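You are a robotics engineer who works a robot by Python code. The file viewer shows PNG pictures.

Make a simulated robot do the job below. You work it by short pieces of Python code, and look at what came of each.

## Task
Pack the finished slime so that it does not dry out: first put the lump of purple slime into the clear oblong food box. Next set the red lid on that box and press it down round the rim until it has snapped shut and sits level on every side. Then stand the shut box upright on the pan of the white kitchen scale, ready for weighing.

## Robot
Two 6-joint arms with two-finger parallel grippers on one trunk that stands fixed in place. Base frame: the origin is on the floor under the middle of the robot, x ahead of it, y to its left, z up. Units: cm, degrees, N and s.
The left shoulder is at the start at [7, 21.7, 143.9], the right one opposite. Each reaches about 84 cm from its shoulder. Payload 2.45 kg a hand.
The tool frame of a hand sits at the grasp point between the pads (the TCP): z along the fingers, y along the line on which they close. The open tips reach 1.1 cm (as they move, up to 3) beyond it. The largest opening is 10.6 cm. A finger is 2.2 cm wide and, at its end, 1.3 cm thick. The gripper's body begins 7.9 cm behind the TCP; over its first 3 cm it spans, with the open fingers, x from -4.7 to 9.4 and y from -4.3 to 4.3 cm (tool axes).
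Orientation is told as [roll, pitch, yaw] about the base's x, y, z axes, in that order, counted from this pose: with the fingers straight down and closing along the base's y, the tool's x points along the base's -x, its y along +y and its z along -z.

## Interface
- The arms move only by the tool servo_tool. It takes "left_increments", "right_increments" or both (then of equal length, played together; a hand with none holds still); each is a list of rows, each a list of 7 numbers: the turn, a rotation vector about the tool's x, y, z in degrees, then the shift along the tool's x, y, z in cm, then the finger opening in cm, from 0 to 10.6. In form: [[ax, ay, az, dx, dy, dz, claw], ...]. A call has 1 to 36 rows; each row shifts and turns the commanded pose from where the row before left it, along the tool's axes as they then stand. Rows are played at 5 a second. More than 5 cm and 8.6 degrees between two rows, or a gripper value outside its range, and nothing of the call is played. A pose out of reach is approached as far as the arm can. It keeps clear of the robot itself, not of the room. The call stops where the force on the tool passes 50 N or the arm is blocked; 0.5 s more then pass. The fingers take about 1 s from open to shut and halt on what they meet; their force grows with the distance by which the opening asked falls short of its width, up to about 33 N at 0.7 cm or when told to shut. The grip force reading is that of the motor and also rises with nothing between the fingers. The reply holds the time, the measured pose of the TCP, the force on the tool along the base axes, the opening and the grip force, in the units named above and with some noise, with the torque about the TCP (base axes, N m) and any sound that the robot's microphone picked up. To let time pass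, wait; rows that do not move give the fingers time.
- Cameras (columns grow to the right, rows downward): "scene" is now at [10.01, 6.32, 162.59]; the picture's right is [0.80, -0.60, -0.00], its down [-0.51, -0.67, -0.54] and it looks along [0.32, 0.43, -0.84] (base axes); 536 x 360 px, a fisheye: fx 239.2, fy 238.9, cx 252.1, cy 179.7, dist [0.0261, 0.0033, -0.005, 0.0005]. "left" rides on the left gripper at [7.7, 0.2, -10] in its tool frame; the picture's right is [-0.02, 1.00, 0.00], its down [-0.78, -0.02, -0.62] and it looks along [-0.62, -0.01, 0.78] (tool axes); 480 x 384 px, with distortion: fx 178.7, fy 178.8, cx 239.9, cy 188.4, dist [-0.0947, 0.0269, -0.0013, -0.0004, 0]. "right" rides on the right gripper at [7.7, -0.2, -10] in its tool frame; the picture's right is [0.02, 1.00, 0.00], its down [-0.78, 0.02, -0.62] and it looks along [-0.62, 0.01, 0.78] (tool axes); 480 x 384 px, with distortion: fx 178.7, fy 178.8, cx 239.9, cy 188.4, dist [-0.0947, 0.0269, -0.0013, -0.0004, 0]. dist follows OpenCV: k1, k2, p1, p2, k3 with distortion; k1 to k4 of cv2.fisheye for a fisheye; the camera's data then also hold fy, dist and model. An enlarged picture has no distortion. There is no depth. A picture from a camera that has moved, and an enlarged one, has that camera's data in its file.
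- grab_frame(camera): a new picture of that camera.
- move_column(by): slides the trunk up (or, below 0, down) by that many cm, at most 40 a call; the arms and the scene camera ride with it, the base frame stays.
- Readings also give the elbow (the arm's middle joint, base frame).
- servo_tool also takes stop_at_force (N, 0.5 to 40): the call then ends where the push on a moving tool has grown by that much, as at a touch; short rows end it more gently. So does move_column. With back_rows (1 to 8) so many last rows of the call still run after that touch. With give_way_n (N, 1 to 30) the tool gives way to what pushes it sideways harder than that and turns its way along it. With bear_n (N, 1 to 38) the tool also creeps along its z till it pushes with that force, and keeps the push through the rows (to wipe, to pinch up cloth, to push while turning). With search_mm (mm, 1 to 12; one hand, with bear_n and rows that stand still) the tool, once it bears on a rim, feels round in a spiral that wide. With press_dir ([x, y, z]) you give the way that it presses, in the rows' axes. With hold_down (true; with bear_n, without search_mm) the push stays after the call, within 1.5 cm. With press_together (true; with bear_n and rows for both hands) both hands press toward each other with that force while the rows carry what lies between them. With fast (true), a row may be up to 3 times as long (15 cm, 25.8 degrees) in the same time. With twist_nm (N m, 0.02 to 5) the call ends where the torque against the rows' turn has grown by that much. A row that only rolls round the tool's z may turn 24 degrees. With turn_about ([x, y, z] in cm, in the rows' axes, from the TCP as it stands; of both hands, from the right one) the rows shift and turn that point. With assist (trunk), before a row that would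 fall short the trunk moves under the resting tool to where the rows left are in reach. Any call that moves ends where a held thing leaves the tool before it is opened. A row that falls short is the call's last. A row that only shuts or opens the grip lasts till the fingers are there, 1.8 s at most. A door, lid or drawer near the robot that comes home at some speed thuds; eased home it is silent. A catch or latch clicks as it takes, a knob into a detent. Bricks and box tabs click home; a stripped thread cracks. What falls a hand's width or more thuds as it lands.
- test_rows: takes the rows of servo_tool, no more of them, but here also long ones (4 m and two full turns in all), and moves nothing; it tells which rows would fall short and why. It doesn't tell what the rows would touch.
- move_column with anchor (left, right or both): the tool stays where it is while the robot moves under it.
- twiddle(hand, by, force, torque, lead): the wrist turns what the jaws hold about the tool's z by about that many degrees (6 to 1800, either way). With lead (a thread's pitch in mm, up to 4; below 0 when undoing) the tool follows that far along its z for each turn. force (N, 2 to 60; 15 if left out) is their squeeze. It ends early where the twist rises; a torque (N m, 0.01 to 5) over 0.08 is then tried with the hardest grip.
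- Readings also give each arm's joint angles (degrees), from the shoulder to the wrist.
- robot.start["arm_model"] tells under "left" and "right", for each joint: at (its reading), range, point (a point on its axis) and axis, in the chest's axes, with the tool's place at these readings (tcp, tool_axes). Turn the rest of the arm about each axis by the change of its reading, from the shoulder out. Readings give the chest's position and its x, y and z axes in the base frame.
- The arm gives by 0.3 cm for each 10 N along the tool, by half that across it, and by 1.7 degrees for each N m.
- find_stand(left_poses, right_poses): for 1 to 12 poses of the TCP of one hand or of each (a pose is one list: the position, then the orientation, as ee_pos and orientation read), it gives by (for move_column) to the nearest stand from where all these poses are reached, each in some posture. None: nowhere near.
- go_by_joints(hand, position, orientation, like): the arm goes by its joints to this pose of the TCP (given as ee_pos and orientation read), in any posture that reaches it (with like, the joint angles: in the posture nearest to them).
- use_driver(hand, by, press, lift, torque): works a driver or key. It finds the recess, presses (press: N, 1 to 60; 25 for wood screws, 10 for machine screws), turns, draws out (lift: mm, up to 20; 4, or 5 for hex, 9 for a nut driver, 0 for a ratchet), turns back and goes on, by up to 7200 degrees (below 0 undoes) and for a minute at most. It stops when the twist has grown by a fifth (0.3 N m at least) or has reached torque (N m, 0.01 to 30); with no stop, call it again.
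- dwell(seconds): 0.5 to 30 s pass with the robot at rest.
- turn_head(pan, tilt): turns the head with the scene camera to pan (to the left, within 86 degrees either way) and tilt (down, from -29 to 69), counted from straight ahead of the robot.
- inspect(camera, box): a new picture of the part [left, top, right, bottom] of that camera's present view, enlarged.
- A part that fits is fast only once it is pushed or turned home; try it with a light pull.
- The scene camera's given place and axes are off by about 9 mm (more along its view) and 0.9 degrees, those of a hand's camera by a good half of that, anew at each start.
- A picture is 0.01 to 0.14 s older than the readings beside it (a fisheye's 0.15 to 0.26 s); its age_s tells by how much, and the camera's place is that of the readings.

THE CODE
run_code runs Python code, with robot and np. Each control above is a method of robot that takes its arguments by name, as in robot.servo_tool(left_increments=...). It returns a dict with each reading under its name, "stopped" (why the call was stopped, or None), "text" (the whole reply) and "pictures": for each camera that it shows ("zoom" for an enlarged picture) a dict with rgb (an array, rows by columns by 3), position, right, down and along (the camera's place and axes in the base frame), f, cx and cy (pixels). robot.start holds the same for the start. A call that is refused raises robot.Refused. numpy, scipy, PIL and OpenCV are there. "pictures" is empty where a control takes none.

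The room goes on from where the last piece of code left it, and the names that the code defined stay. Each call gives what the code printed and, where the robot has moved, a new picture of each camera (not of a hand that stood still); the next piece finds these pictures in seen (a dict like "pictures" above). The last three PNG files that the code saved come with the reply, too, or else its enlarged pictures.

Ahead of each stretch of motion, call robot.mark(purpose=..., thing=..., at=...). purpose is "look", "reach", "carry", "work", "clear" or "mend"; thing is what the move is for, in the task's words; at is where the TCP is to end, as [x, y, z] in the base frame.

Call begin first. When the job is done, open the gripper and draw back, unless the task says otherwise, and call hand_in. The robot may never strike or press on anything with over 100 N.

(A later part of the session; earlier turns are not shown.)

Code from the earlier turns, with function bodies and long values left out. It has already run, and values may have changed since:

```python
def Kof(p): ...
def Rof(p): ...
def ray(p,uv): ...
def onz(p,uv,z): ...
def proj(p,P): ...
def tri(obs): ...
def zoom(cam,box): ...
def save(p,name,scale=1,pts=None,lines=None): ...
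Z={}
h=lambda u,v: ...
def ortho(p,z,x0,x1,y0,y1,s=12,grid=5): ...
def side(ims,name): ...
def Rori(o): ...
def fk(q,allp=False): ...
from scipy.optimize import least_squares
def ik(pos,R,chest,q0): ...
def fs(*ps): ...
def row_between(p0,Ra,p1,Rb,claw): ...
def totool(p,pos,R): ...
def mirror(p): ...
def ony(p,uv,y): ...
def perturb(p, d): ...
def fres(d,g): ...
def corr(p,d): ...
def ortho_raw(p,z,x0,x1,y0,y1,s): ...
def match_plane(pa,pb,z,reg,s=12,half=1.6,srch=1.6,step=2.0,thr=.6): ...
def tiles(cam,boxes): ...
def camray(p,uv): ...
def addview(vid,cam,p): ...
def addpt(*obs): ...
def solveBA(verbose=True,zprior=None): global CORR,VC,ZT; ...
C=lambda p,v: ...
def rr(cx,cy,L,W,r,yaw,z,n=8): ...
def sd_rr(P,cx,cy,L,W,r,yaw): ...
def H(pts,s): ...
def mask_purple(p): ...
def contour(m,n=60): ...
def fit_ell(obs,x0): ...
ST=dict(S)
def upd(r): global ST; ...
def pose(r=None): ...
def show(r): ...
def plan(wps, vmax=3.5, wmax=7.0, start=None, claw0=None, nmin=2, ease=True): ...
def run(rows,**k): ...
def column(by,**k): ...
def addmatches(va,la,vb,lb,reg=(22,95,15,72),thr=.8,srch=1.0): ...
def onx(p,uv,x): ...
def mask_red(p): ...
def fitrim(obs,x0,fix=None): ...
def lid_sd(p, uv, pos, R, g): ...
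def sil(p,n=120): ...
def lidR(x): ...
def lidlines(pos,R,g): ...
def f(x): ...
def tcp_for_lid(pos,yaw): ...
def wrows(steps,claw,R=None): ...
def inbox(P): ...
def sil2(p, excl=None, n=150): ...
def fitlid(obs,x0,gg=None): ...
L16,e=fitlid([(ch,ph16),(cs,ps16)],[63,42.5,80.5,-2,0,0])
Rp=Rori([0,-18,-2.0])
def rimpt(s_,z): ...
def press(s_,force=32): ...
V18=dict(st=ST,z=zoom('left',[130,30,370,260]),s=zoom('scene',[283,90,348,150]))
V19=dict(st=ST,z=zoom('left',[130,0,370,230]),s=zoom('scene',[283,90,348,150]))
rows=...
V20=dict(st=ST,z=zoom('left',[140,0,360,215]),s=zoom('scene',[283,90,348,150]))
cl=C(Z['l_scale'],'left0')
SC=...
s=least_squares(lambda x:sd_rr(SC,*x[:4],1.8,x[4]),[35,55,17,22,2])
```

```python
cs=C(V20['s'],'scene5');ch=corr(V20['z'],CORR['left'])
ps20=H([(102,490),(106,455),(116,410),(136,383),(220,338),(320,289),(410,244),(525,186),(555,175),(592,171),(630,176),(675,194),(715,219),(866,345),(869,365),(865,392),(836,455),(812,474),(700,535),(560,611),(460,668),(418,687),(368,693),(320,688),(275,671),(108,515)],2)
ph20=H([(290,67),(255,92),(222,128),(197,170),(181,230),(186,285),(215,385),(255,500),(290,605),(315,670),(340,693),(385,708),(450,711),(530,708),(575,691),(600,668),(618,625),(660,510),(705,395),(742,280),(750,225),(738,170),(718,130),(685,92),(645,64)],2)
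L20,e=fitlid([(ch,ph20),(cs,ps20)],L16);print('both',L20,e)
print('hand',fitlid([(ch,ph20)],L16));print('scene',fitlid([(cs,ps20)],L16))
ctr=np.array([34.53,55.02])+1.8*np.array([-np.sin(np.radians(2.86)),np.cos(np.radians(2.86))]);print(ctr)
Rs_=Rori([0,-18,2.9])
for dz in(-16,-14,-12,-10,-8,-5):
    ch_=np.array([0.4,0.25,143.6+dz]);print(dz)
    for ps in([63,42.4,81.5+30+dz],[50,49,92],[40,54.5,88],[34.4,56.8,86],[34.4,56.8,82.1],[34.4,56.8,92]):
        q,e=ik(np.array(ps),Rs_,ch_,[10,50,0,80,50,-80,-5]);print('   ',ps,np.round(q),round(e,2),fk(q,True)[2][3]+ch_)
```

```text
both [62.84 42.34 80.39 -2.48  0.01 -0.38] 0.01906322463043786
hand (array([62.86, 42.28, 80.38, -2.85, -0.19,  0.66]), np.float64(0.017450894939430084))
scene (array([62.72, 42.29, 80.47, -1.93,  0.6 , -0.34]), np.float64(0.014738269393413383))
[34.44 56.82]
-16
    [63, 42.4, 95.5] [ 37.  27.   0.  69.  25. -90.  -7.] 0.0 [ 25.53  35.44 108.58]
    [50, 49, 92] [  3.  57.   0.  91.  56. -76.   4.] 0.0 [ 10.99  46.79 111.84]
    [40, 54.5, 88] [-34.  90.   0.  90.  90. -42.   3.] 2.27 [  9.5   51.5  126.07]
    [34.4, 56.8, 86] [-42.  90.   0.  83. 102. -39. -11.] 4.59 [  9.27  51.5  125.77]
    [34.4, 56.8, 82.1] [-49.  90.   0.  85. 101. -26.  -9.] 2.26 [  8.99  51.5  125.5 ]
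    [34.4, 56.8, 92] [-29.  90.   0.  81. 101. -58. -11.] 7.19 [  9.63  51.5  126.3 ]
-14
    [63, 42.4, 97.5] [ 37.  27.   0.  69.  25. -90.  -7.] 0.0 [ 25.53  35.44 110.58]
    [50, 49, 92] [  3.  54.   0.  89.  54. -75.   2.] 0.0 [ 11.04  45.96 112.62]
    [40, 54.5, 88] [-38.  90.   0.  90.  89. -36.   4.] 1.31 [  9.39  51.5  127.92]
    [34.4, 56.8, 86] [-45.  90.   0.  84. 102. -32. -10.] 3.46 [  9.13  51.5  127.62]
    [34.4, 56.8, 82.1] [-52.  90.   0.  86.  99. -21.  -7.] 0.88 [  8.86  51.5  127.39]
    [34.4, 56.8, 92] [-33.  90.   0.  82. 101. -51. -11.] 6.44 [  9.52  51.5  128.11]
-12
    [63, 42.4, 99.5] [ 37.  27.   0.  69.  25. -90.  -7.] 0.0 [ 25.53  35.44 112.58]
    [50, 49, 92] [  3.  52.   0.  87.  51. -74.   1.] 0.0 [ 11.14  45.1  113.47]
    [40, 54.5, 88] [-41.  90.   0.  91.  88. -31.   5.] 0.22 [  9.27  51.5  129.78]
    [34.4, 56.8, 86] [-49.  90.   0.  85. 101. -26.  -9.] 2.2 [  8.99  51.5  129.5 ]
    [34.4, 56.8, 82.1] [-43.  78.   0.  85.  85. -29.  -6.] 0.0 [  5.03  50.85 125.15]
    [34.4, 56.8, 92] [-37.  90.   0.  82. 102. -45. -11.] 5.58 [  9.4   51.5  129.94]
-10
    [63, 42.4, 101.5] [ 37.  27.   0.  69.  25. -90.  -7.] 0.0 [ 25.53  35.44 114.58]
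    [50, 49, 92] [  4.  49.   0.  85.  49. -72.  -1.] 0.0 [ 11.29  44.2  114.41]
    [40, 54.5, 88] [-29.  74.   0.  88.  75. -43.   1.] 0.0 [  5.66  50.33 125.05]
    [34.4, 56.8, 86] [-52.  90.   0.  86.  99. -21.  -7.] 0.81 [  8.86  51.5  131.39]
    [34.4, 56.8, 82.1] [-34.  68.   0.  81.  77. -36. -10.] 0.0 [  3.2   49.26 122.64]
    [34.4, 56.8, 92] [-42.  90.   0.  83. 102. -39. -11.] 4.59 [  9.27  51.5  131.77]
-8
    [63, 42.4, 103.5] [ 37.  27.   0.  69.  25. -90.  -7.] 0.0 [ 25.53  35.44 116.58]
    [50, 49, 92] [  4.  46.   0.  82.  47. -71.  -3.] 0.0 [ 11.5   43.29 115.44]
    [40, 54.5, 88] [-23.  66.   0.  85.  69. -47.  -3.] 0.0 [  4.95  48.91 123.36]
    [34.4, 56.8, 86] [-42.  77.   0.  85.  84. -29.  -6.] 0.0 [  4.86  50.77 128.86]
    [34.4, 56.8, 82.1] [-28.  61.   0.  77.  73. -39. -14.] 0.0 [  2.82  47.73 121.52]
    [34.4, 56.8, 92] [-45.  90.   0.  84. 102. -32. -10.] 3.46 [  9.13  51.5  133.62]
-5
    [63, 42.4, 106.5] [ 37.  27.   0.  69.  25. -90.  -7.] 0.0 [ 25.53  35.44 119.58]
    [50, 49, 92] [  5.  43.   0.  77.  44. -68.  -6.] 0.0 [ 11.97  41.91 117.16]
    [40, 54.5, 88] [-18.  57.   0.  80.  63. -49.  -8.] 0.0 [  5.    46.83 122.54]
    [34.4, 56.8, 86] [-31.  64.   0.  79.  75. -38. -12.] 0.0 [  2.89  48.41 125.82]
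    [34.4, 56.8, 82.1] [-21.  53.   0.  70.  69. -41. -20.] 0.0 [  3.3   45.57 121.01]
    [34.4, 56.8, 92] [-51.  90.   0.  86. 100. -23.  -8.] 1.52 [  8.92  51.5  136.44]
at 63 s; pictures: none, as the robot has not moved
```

```python
for dz in(-14,-12,-10):
    ch_=np.array([0.4,0.25,143.6+dz]);print(dz);qq=[37,27,0,69,25,-90,-7]
    for ps,yw in(([63,42.4,81.5+30+dz],-2),([52,48,96],33),([41,53.7,91],70),([34.4,56.8,85],93),([34.4,56.8,82.1],93),([34.5,55,88],93),([35,51,95],93)):
        qq,e=ik(np.array(ps),Rori([0,-18,yw]),ch_,qq);print('   ',ps,np.round(qq),round(e,2),fk(qq,True)[2][3]+ch_)
Rq=Rori([0,-18,-2.5]);gq=np.array([62.68,42.33,80.1])
robot.mark(purpose='reach',thing='shut food box',at=[float(v) for v in gq])
r=run(plan([([62.75,42.33,82.6],Rq,10.6),(gq,Rq,10.6)],vmax=1.2),stop_at_force=6)
if not r['stopped']:
    run([[0,0,0,0,0,0,9.1],[0,0,0,0,0,0,9.1]])
    pg,Rg_=pose()
    robot.mark(purpose='carry',thing='shut food box',at=[34.4,56.7,82.1])
    run(wrows([[0,0,.3],[0,0,.5],[0,0,.5],[0,0,.2]],9.1))
V21=dict(st=ST,z=zoom('left',[110,0,390,250]),s=zoom('scene',[283,90,348,150]))
save(V21['z'],'a.png',2);save(V21['s'],'b.png',2)
```

```text
-14
    [63, 42.4, 97.5] [ 38.  28.   0.  68.  27. -90. -12.] 0.0 [ 25.54  35.69 110.78]
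    [52, 48, 96] [ 13.  46.   0.  92.  36. -90.  33.] 0.0 [ 14.65  43.21 110.31]
    [41, 53.7, 91] [-15.  70.   0. 100.  50. -76.  83.] 0.0 [  7.29  49.7  119.09]
    [34.4, 56.8, 85] [-25.  71.   0.  95.  50. -70. 105.] 0.0 [  5.51  49.82 119.52]
    [34.4, 56.8, 82.1] [-20.  61.   0.  90.  42. -72.  99.] 0.0 [  4.87  47.67 114.95]
    [34.5, 55, 88] [-37.  90.   0. 101.  62. -61. 118.] 0.2 [  9.4   51.5  127.94]
    [35, 51, 95] [-26.  90.   0. 110.  64. -78. 120.] 1.95 [  9.71  51.5  128.44]
-12
    [63, 42.4, 99.5] [ 38.  28.   0.  68.  27. -90. -12.] 0.0 [ 25.54  35.69 112.78]
    [52, 48, 96] [ 12.  44.   0.  91.  35. -88.  33.] 0.0 [ 14.45  42.57 111.56]
    [41, 53.7, 91] [-13.  64.   0.  97.  45. -77.  80.] 0.0 [  7.03  48.46 118.25]
    [34.4, 56.8, 85] [-21.  63.   0.  92.  44. -72. 101.] 0.0 [  4.95  48.33 118.16]
    [34.4, 56.8, 82.1] [-17.  55.   0.  87.  37. -72.  96.] 0.0 [  4.91  46.24 114.67]
    [34.5, 55, 88] [-27.  73.   0.  99.  51. -71. 109.] 0.0 [  5.81  50.27 122.81]
    [35, 51, 95] [-29.  90.   0. 109.  63. -74. 121.] 1.34 [  9.63  51.5  130.29]
-10
    [63, 42.4, 101.5] [ 38.  28.   0.  68.  27. -90. -12.] 0.0 [ 25.54  35.69 114.78]
    [52, 48, 96] [ 11.  43.   0.  89.  33. -85.  32.] 0.0 [ 14.32  41.89 112.83]
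    [41, 53.7, 91] [-11.  59.   0.  95.  40. -77.  78.] 0.0 [  6.97  47.2  118.  ]
    [34.4, 56.8, 85] [-18.  58.   0.  88.  39. -72.  98.] 0.0 [  4.86  46.87 117.63]
    [34.4, 56.8, 82.1] [-15.  51.   0.  83.  34. -71.  94.] 0.0 [  5.18  44.86 114.82]
    [34.5, 55, 88] [-23.  65.   0.  96.  44. -74. 105.] 0.0 [  4.91  48.7  120.93]
    [35, 51, 95] [-32.  90.   0. 109.  61. -70. 122.] 0.64 [  9.55  51.5  132.15]
t 65.1 pos [62.58, 42.24, 80.15] ori [0.0, -17.4, -2.4] F [0.0, 0.1, -0.8] M [-0.02, 0.01, -0.01] w 10.61 gf 0.0 stop None q [35.9, 28.2, 0.0, 68.8, 27.3, -89.4, -12.1]
   ["left joints allow a turn about the tool's z of: [160.0, -180.0]"]
t 66.2 pos [62.55, 42.37, 80.2] ori [-0.1, -17.4, -2.4] F [1.0, -1.4, 0.1] M [-0.01, 0.0, 0.03] w 9.78 gf 26.2 stop None q [36.1, 28.2, 0.0, 68.6, 27.4, -89.5, -12.2]
   ["left joints allow a turn about the tool's z of: [160.0, -180.0]"]
t 67.4 pos [62.56, 42.41, 81.59] ori [0.0, -17.5, -2.4] F [-1.3, -0.4, -1.4] M [-0.03, -0.01, 0.0] w 9.78 gf 25.8 stop None q [36.8, 28.6, 0.0, 69.9, 27.7, -91.5, -11.8]
   ["left joints allow a turn about the tool's z of: [160.0, -180.0]"]
at 67 s; pictures: scene, left, a.png, b.png
```

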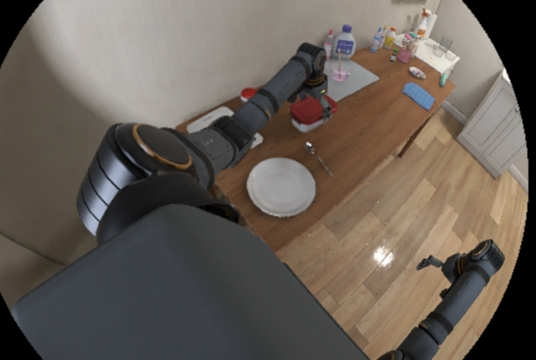

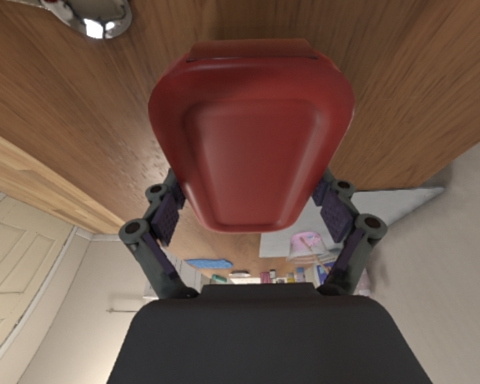

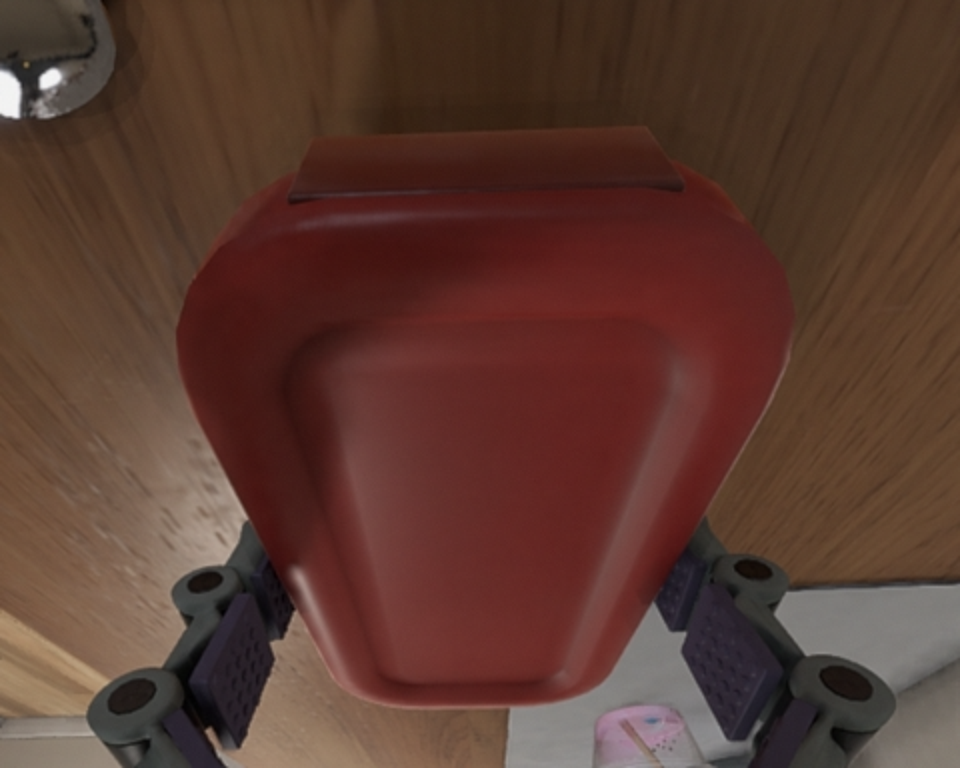

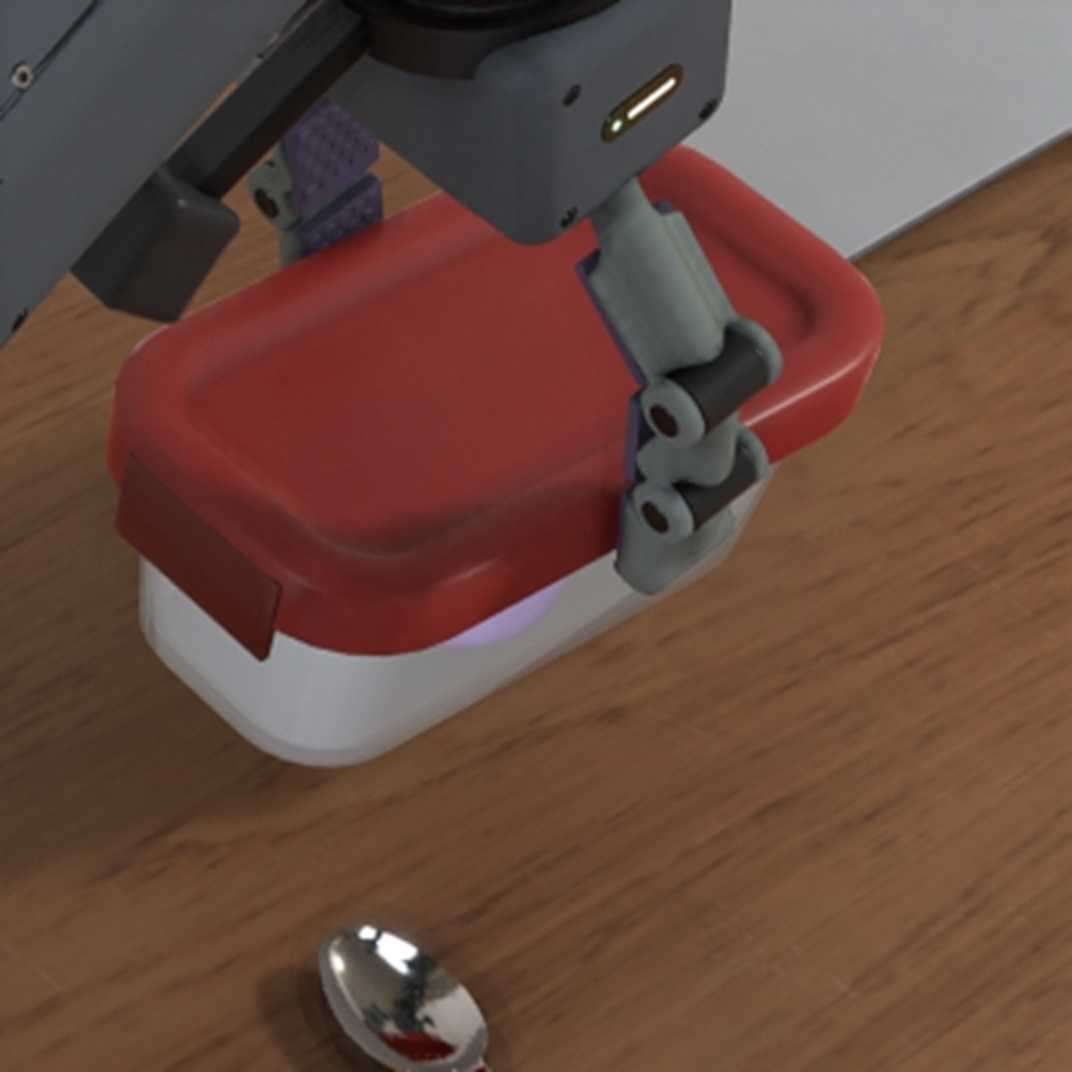

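```python
column(19)
Rf=Rori([0,-17.4,92.9])
rows=plan([([52,47.8,96],Rori([0,-17.4,32]),9.1),([41,53.6,90.5],Rori([0,-17.4,72]),9.1),([35.3,56.3,86],Rori([0,-17.4,91]),9.1),([34.45,56.6,84.0],Rf,9.1)],vmax=2.8,wmax=6.5)
t=robot.test_rows(left_increments=rows)['text'];print(len(rows),t)
if 'every row' in t:
    run(rows)
V22=dict(st=ST,z=zoom('left',[90,0,410,250]),s=zoom('scene',[180,115,280,205]))
save(V22['z'],'a.png',2);save(V22['s'],'b.png',2)
```

```text
t 70.4 pos [62.7, 42.42, 100.5] ori [0.0, -17.5, -2.4] F [-0.5, 0.0, -2.1] M [-0.02, 0.02, 0.01] w 9.78 gf 24.9 stop None q [36.8, 28.6, 0.0, 69.8, 27.7, -91.4, -11.8]
17 every row is in reach
t 74.3 pos [34.45, 56.33, 84.23] ori [0.0, -17.1, 92.5] F [0.0, -0.3, -1.5] M [0.03, 0.01, -0.01] w 9.78 gf 25.6 stop None q [-19.5, 58.8, 0.0, 89.8, 40.7, -71.9, 98.2]
   ["left joints allow a turn about the tool's z of: [270.0, -70.0]"]
at 74 s; pictures: scene, right, left, a.png, b.png
```

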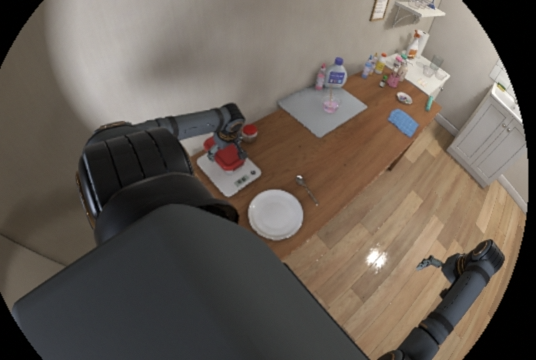

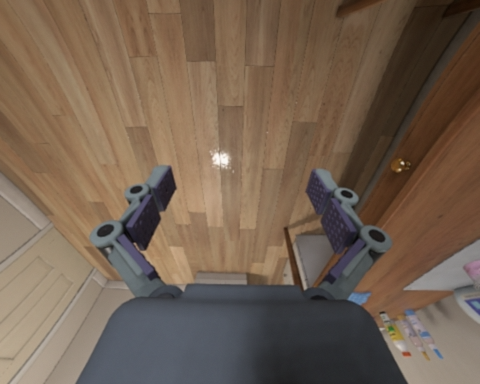

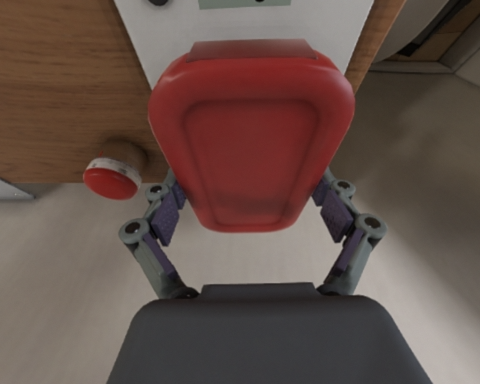

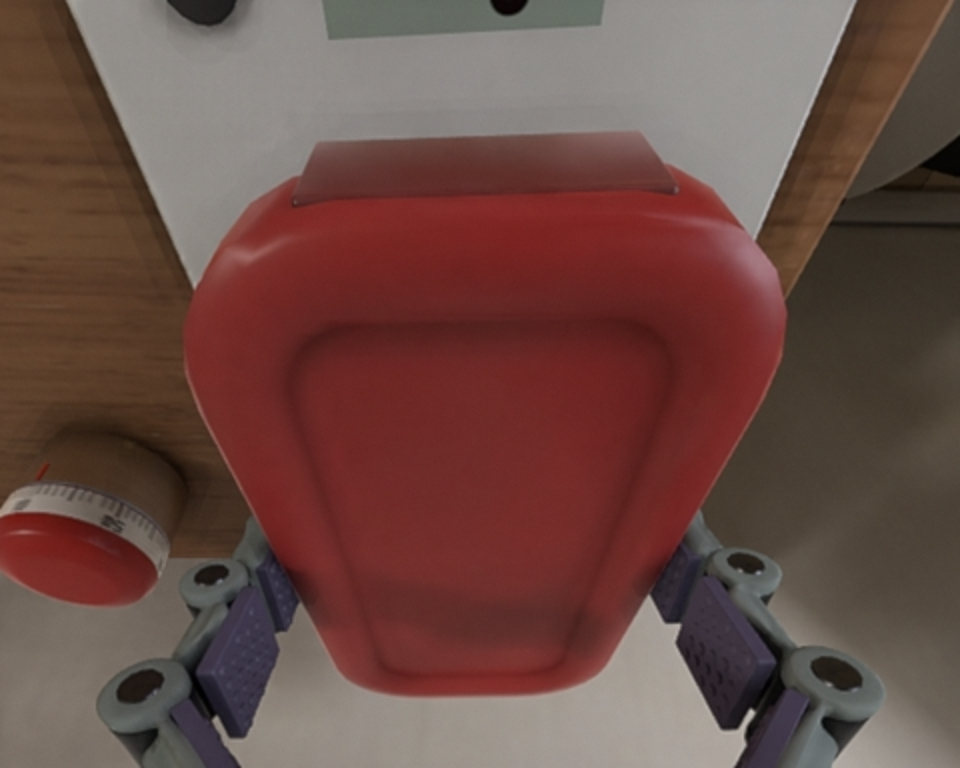

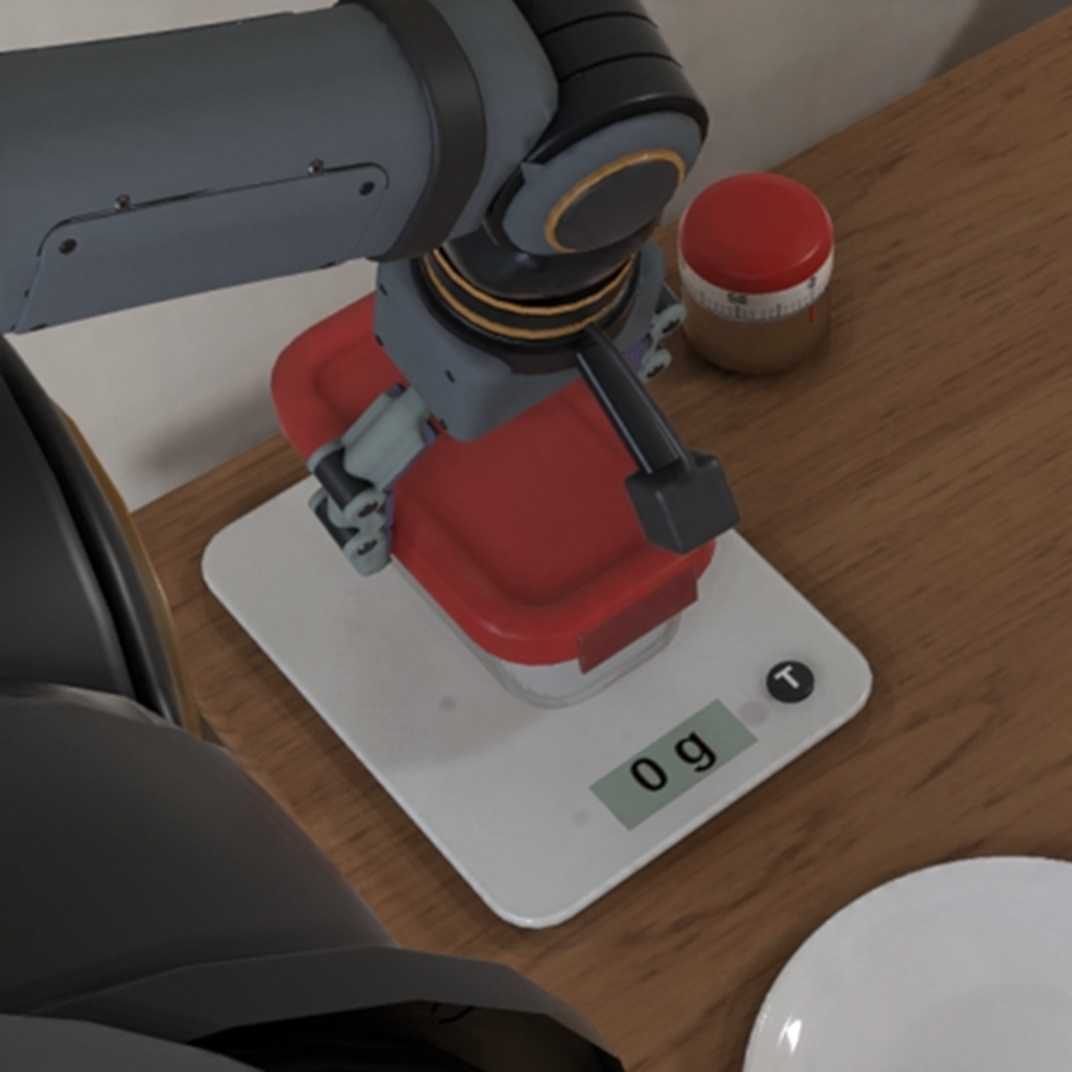

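```python
r=run(wrows([[0,.12,-.45],[0,.12,-.45],[0,0,-.35]]+[[0,0,-.2]]*9,9.1),stop_at_force=3.5)
V23=dict(st=ST,s=zoom('scene',[180,115,280,205]));save(V23['s'],'a.png',2)
```

```text
t 76.8 pos [34.47, 56.8, 81.95] ori [0.0, -17.3, 92.5] F [0.1, 0.9, -1.5] M [0.08, -0.02, -0.02] w 9.78 gf 25.8 stop stopped in row 10 (left hand): the force on the tool changed by as much as was asked; the commanded pose now lies on the row's line, as far along as the tool got q [-16.5, 53.9, 0.0, 85.2, 36.7, -70.9, 94.5]
   ["left joints allow a turn about the tool's z of: [260.0, -70.0]", "stopped in row 10 (left hand): the force on the tool changed by as much as was asked; the commanded pose now lies on the row's line, as far along as the tool got"]
at 77 s; pictures: scene, left, a.png
```

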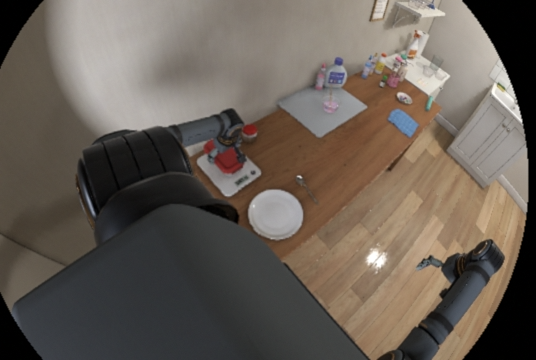

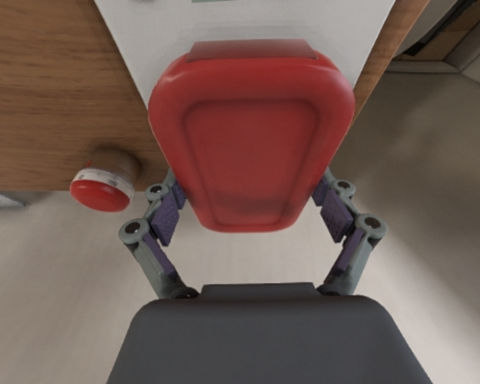

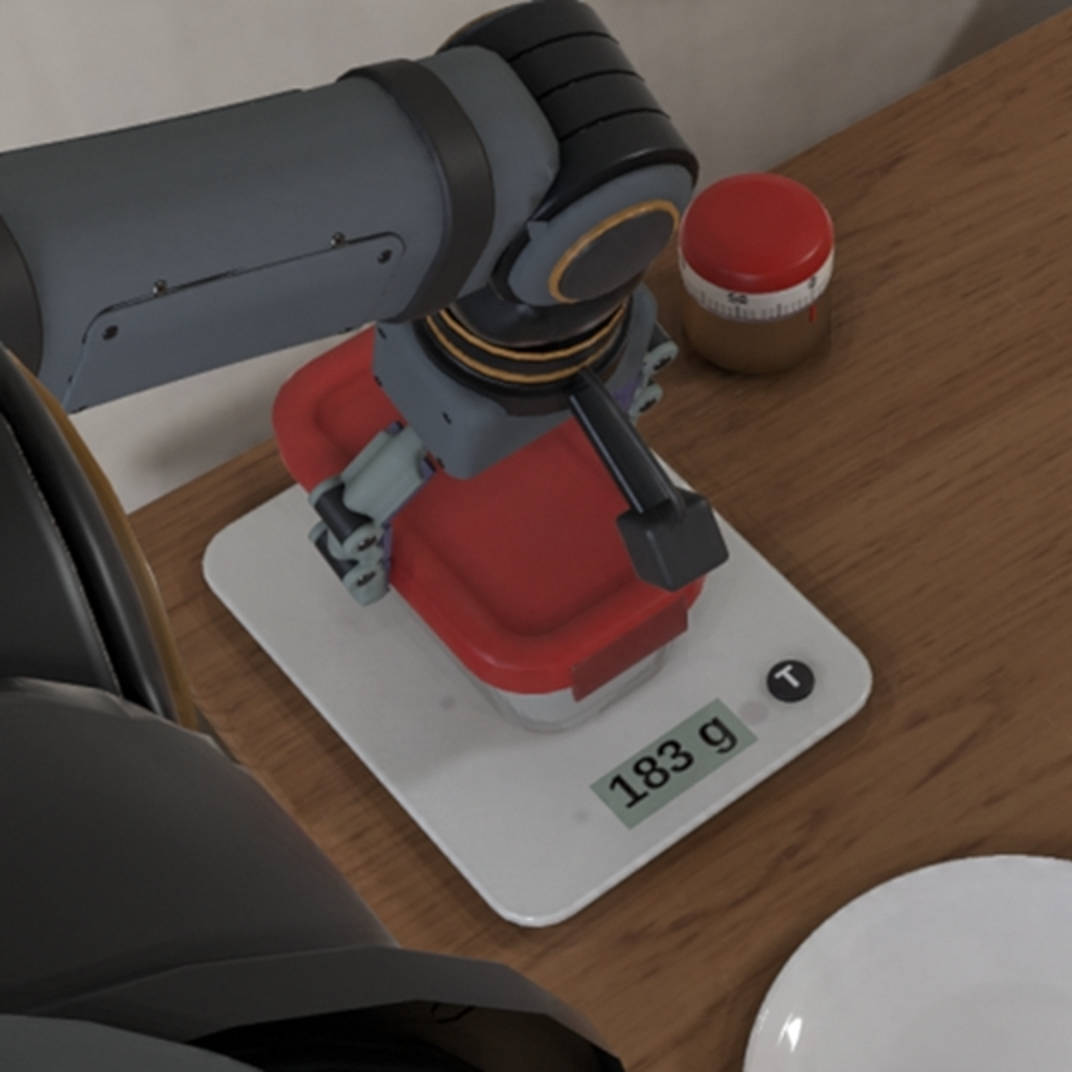

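```python
p_,R_=pose()
rows=[[0,0,0,0,0,0,10.6]]*3+plan([(p_+[0.03,-.8,4.2],R_,10.6),([35.5,51,90.5],R_,10.6),([37,43,94],R_,10.6)],vmax=2.8)
t=robot.test_rows(left_increments=rows)['text'];print(len(rows),t)
if 'every row' in t:
    robot.mark(purpose='clear',thing='shut food box',at=[37,43,94])
    run(rows)
V24=dict(st=ST,s=zoom('scene',[185,120,275,205]),z=zoom('left',[165,70,335,220]),w=zoom('scene',[180,40,440,260]))
save(V24['s'],'a.png',2);save(V24['z'],'b.png',2);save(V24['w'],'c.png',2)
```

```text
12 every row is in reach
t 80.4 pos [36.89, 43.17, 93.9] ori [0.0, -17.3, 92.4] F [0.3, -0.1, -1.3] M [0.02, 0.0, 0.0] w 10.6 gf 0.0 stop None q [-13.5, 54.6, 0.0, 116.0, 36.4, -98.7, 111.8]
   ["left joints allow a turn about the tool's z of: [280.0, -60.0]"]
at 80 s; pictures: scene, left, a.png, b.png, c.png
```

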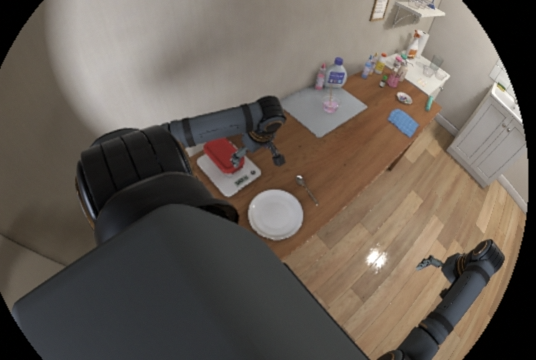

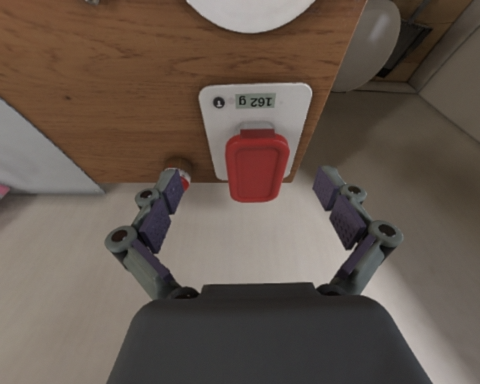

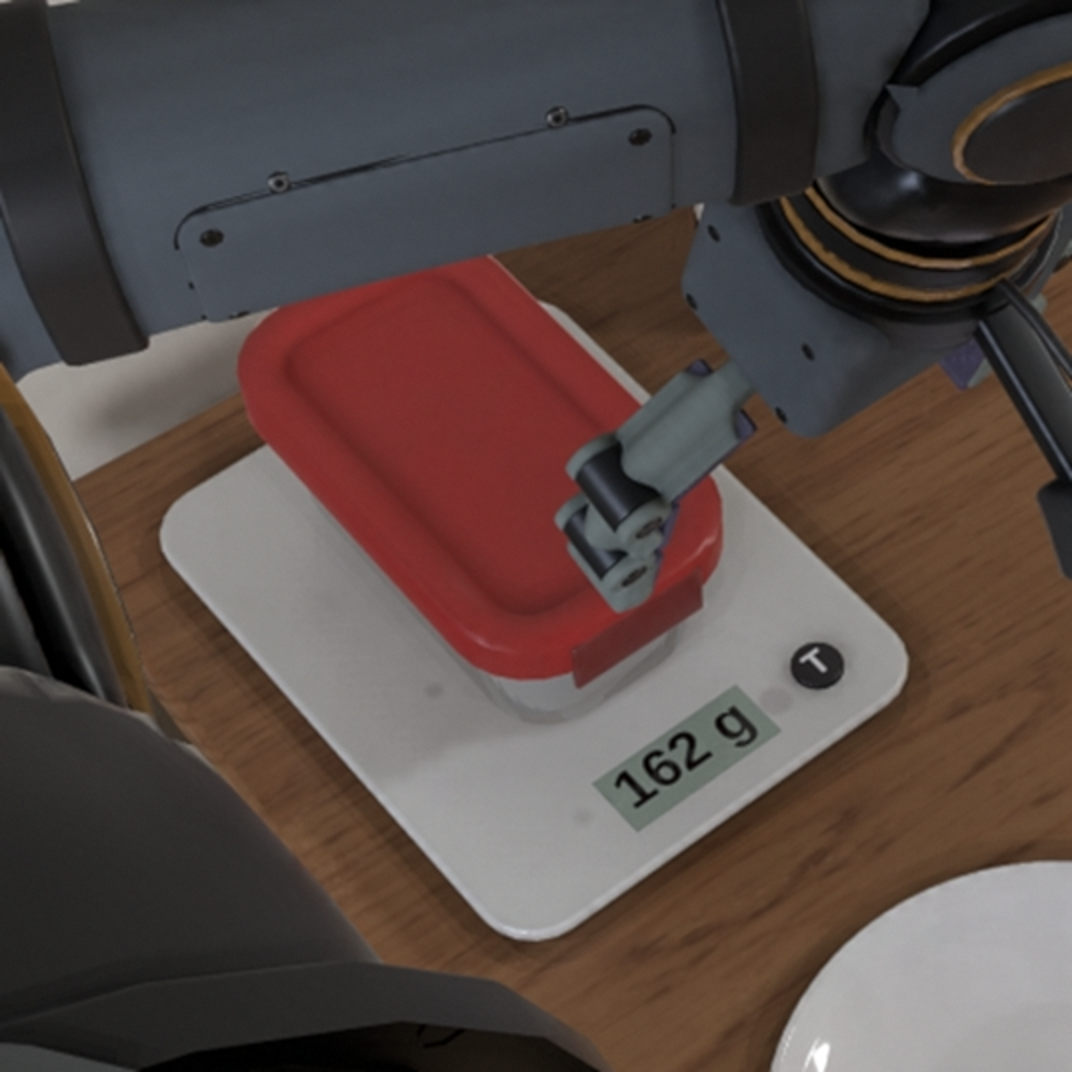

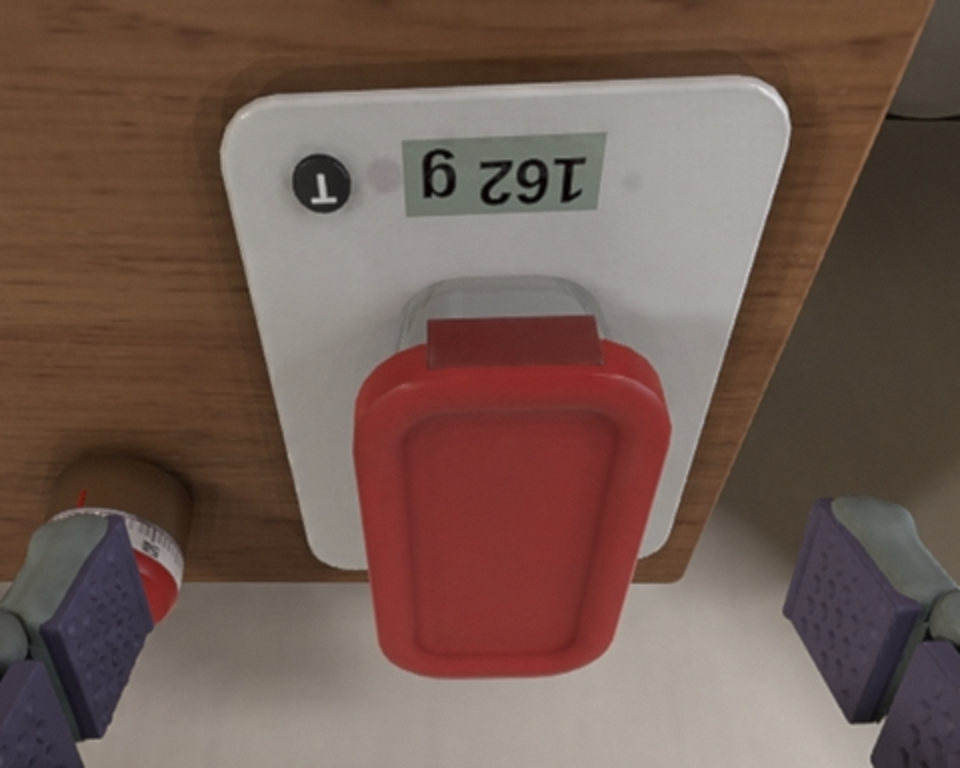

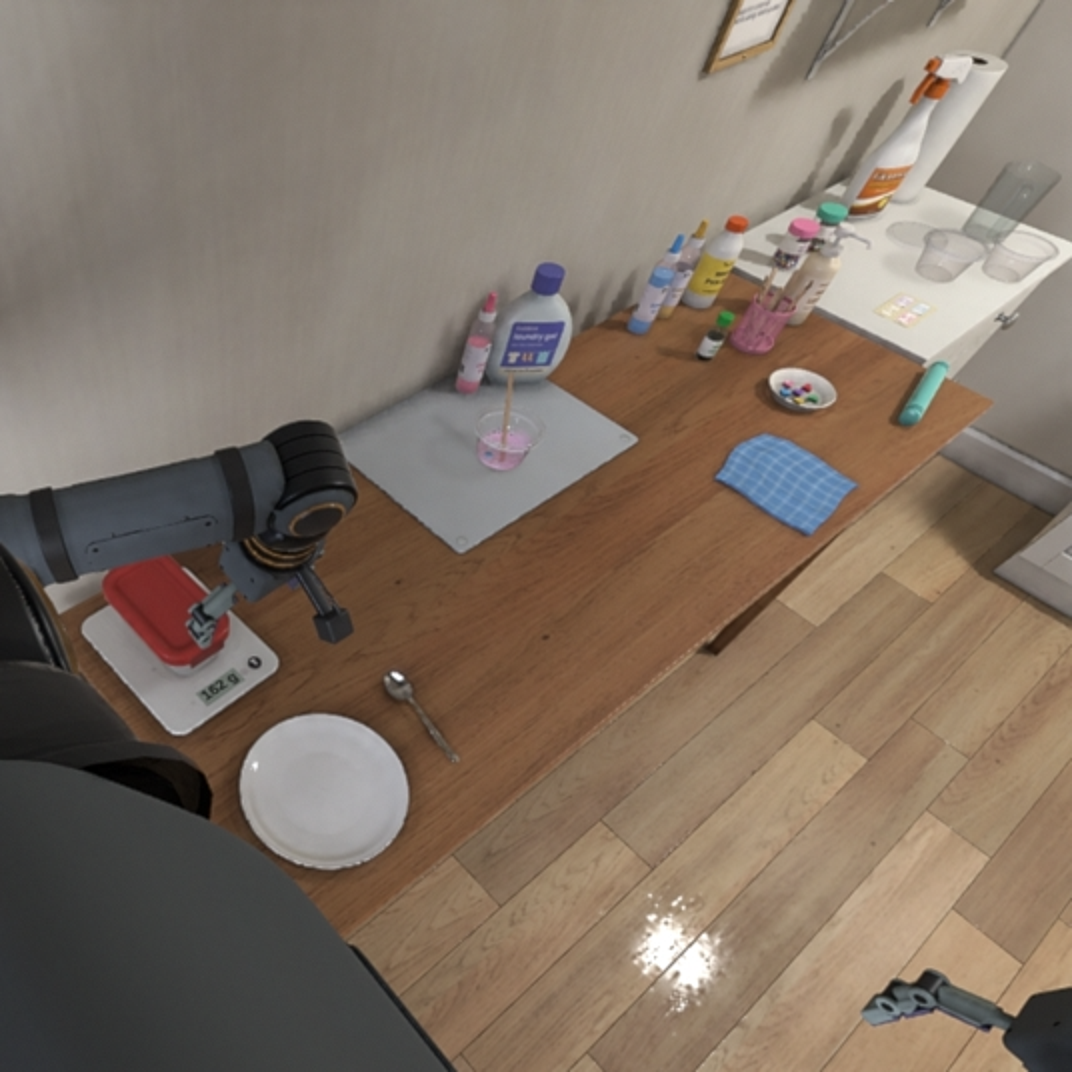

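```python
ch=corr(V24['z'],CORR['left']);cs=corr(V24['s'],CORR['scene'])
ph24=H([(426,345),(395,352),(362,383),(354,420),(356,480),(368,570),(378,640),(390,663),(420,676),(490,679),(555,675),(590,663),(610,645),(635,565),(660,475),(671,430),(660,378),(632,347),(604,339)],2)
ps24=H([(280,308),(250,335),(238,368),(245,410),(262,440),(340,524),(410,600),(470,662),(500,676),(540,678),(712,572),(722,535),(719,490),(640,403),(560,322),(500,264)],2)
L24,e=fitlid([(ch,ph24),(cs,ps24)],[34.4,57,82.2,92.5,0,0]);print(L24,e)
print('pan height',tri([(ch,h(597,210)),(cs,h(593,783))]),tri([(ch,h(402,141)),(cs,h(781,728))]))
```

```text
[34.49 56.99 82.17 92.7  -0.16 -0.82] 0.027143306886771024
pan height (array([32.  , 47.45, 75.55]), [0.06, 0.06]) (array([38.09, 45.45, 75.54]), [0.01, 0.01])
at 80 s; pictures: none, as the robot has not moved
```

Request:
hand_in()

```text
Handed in.
```

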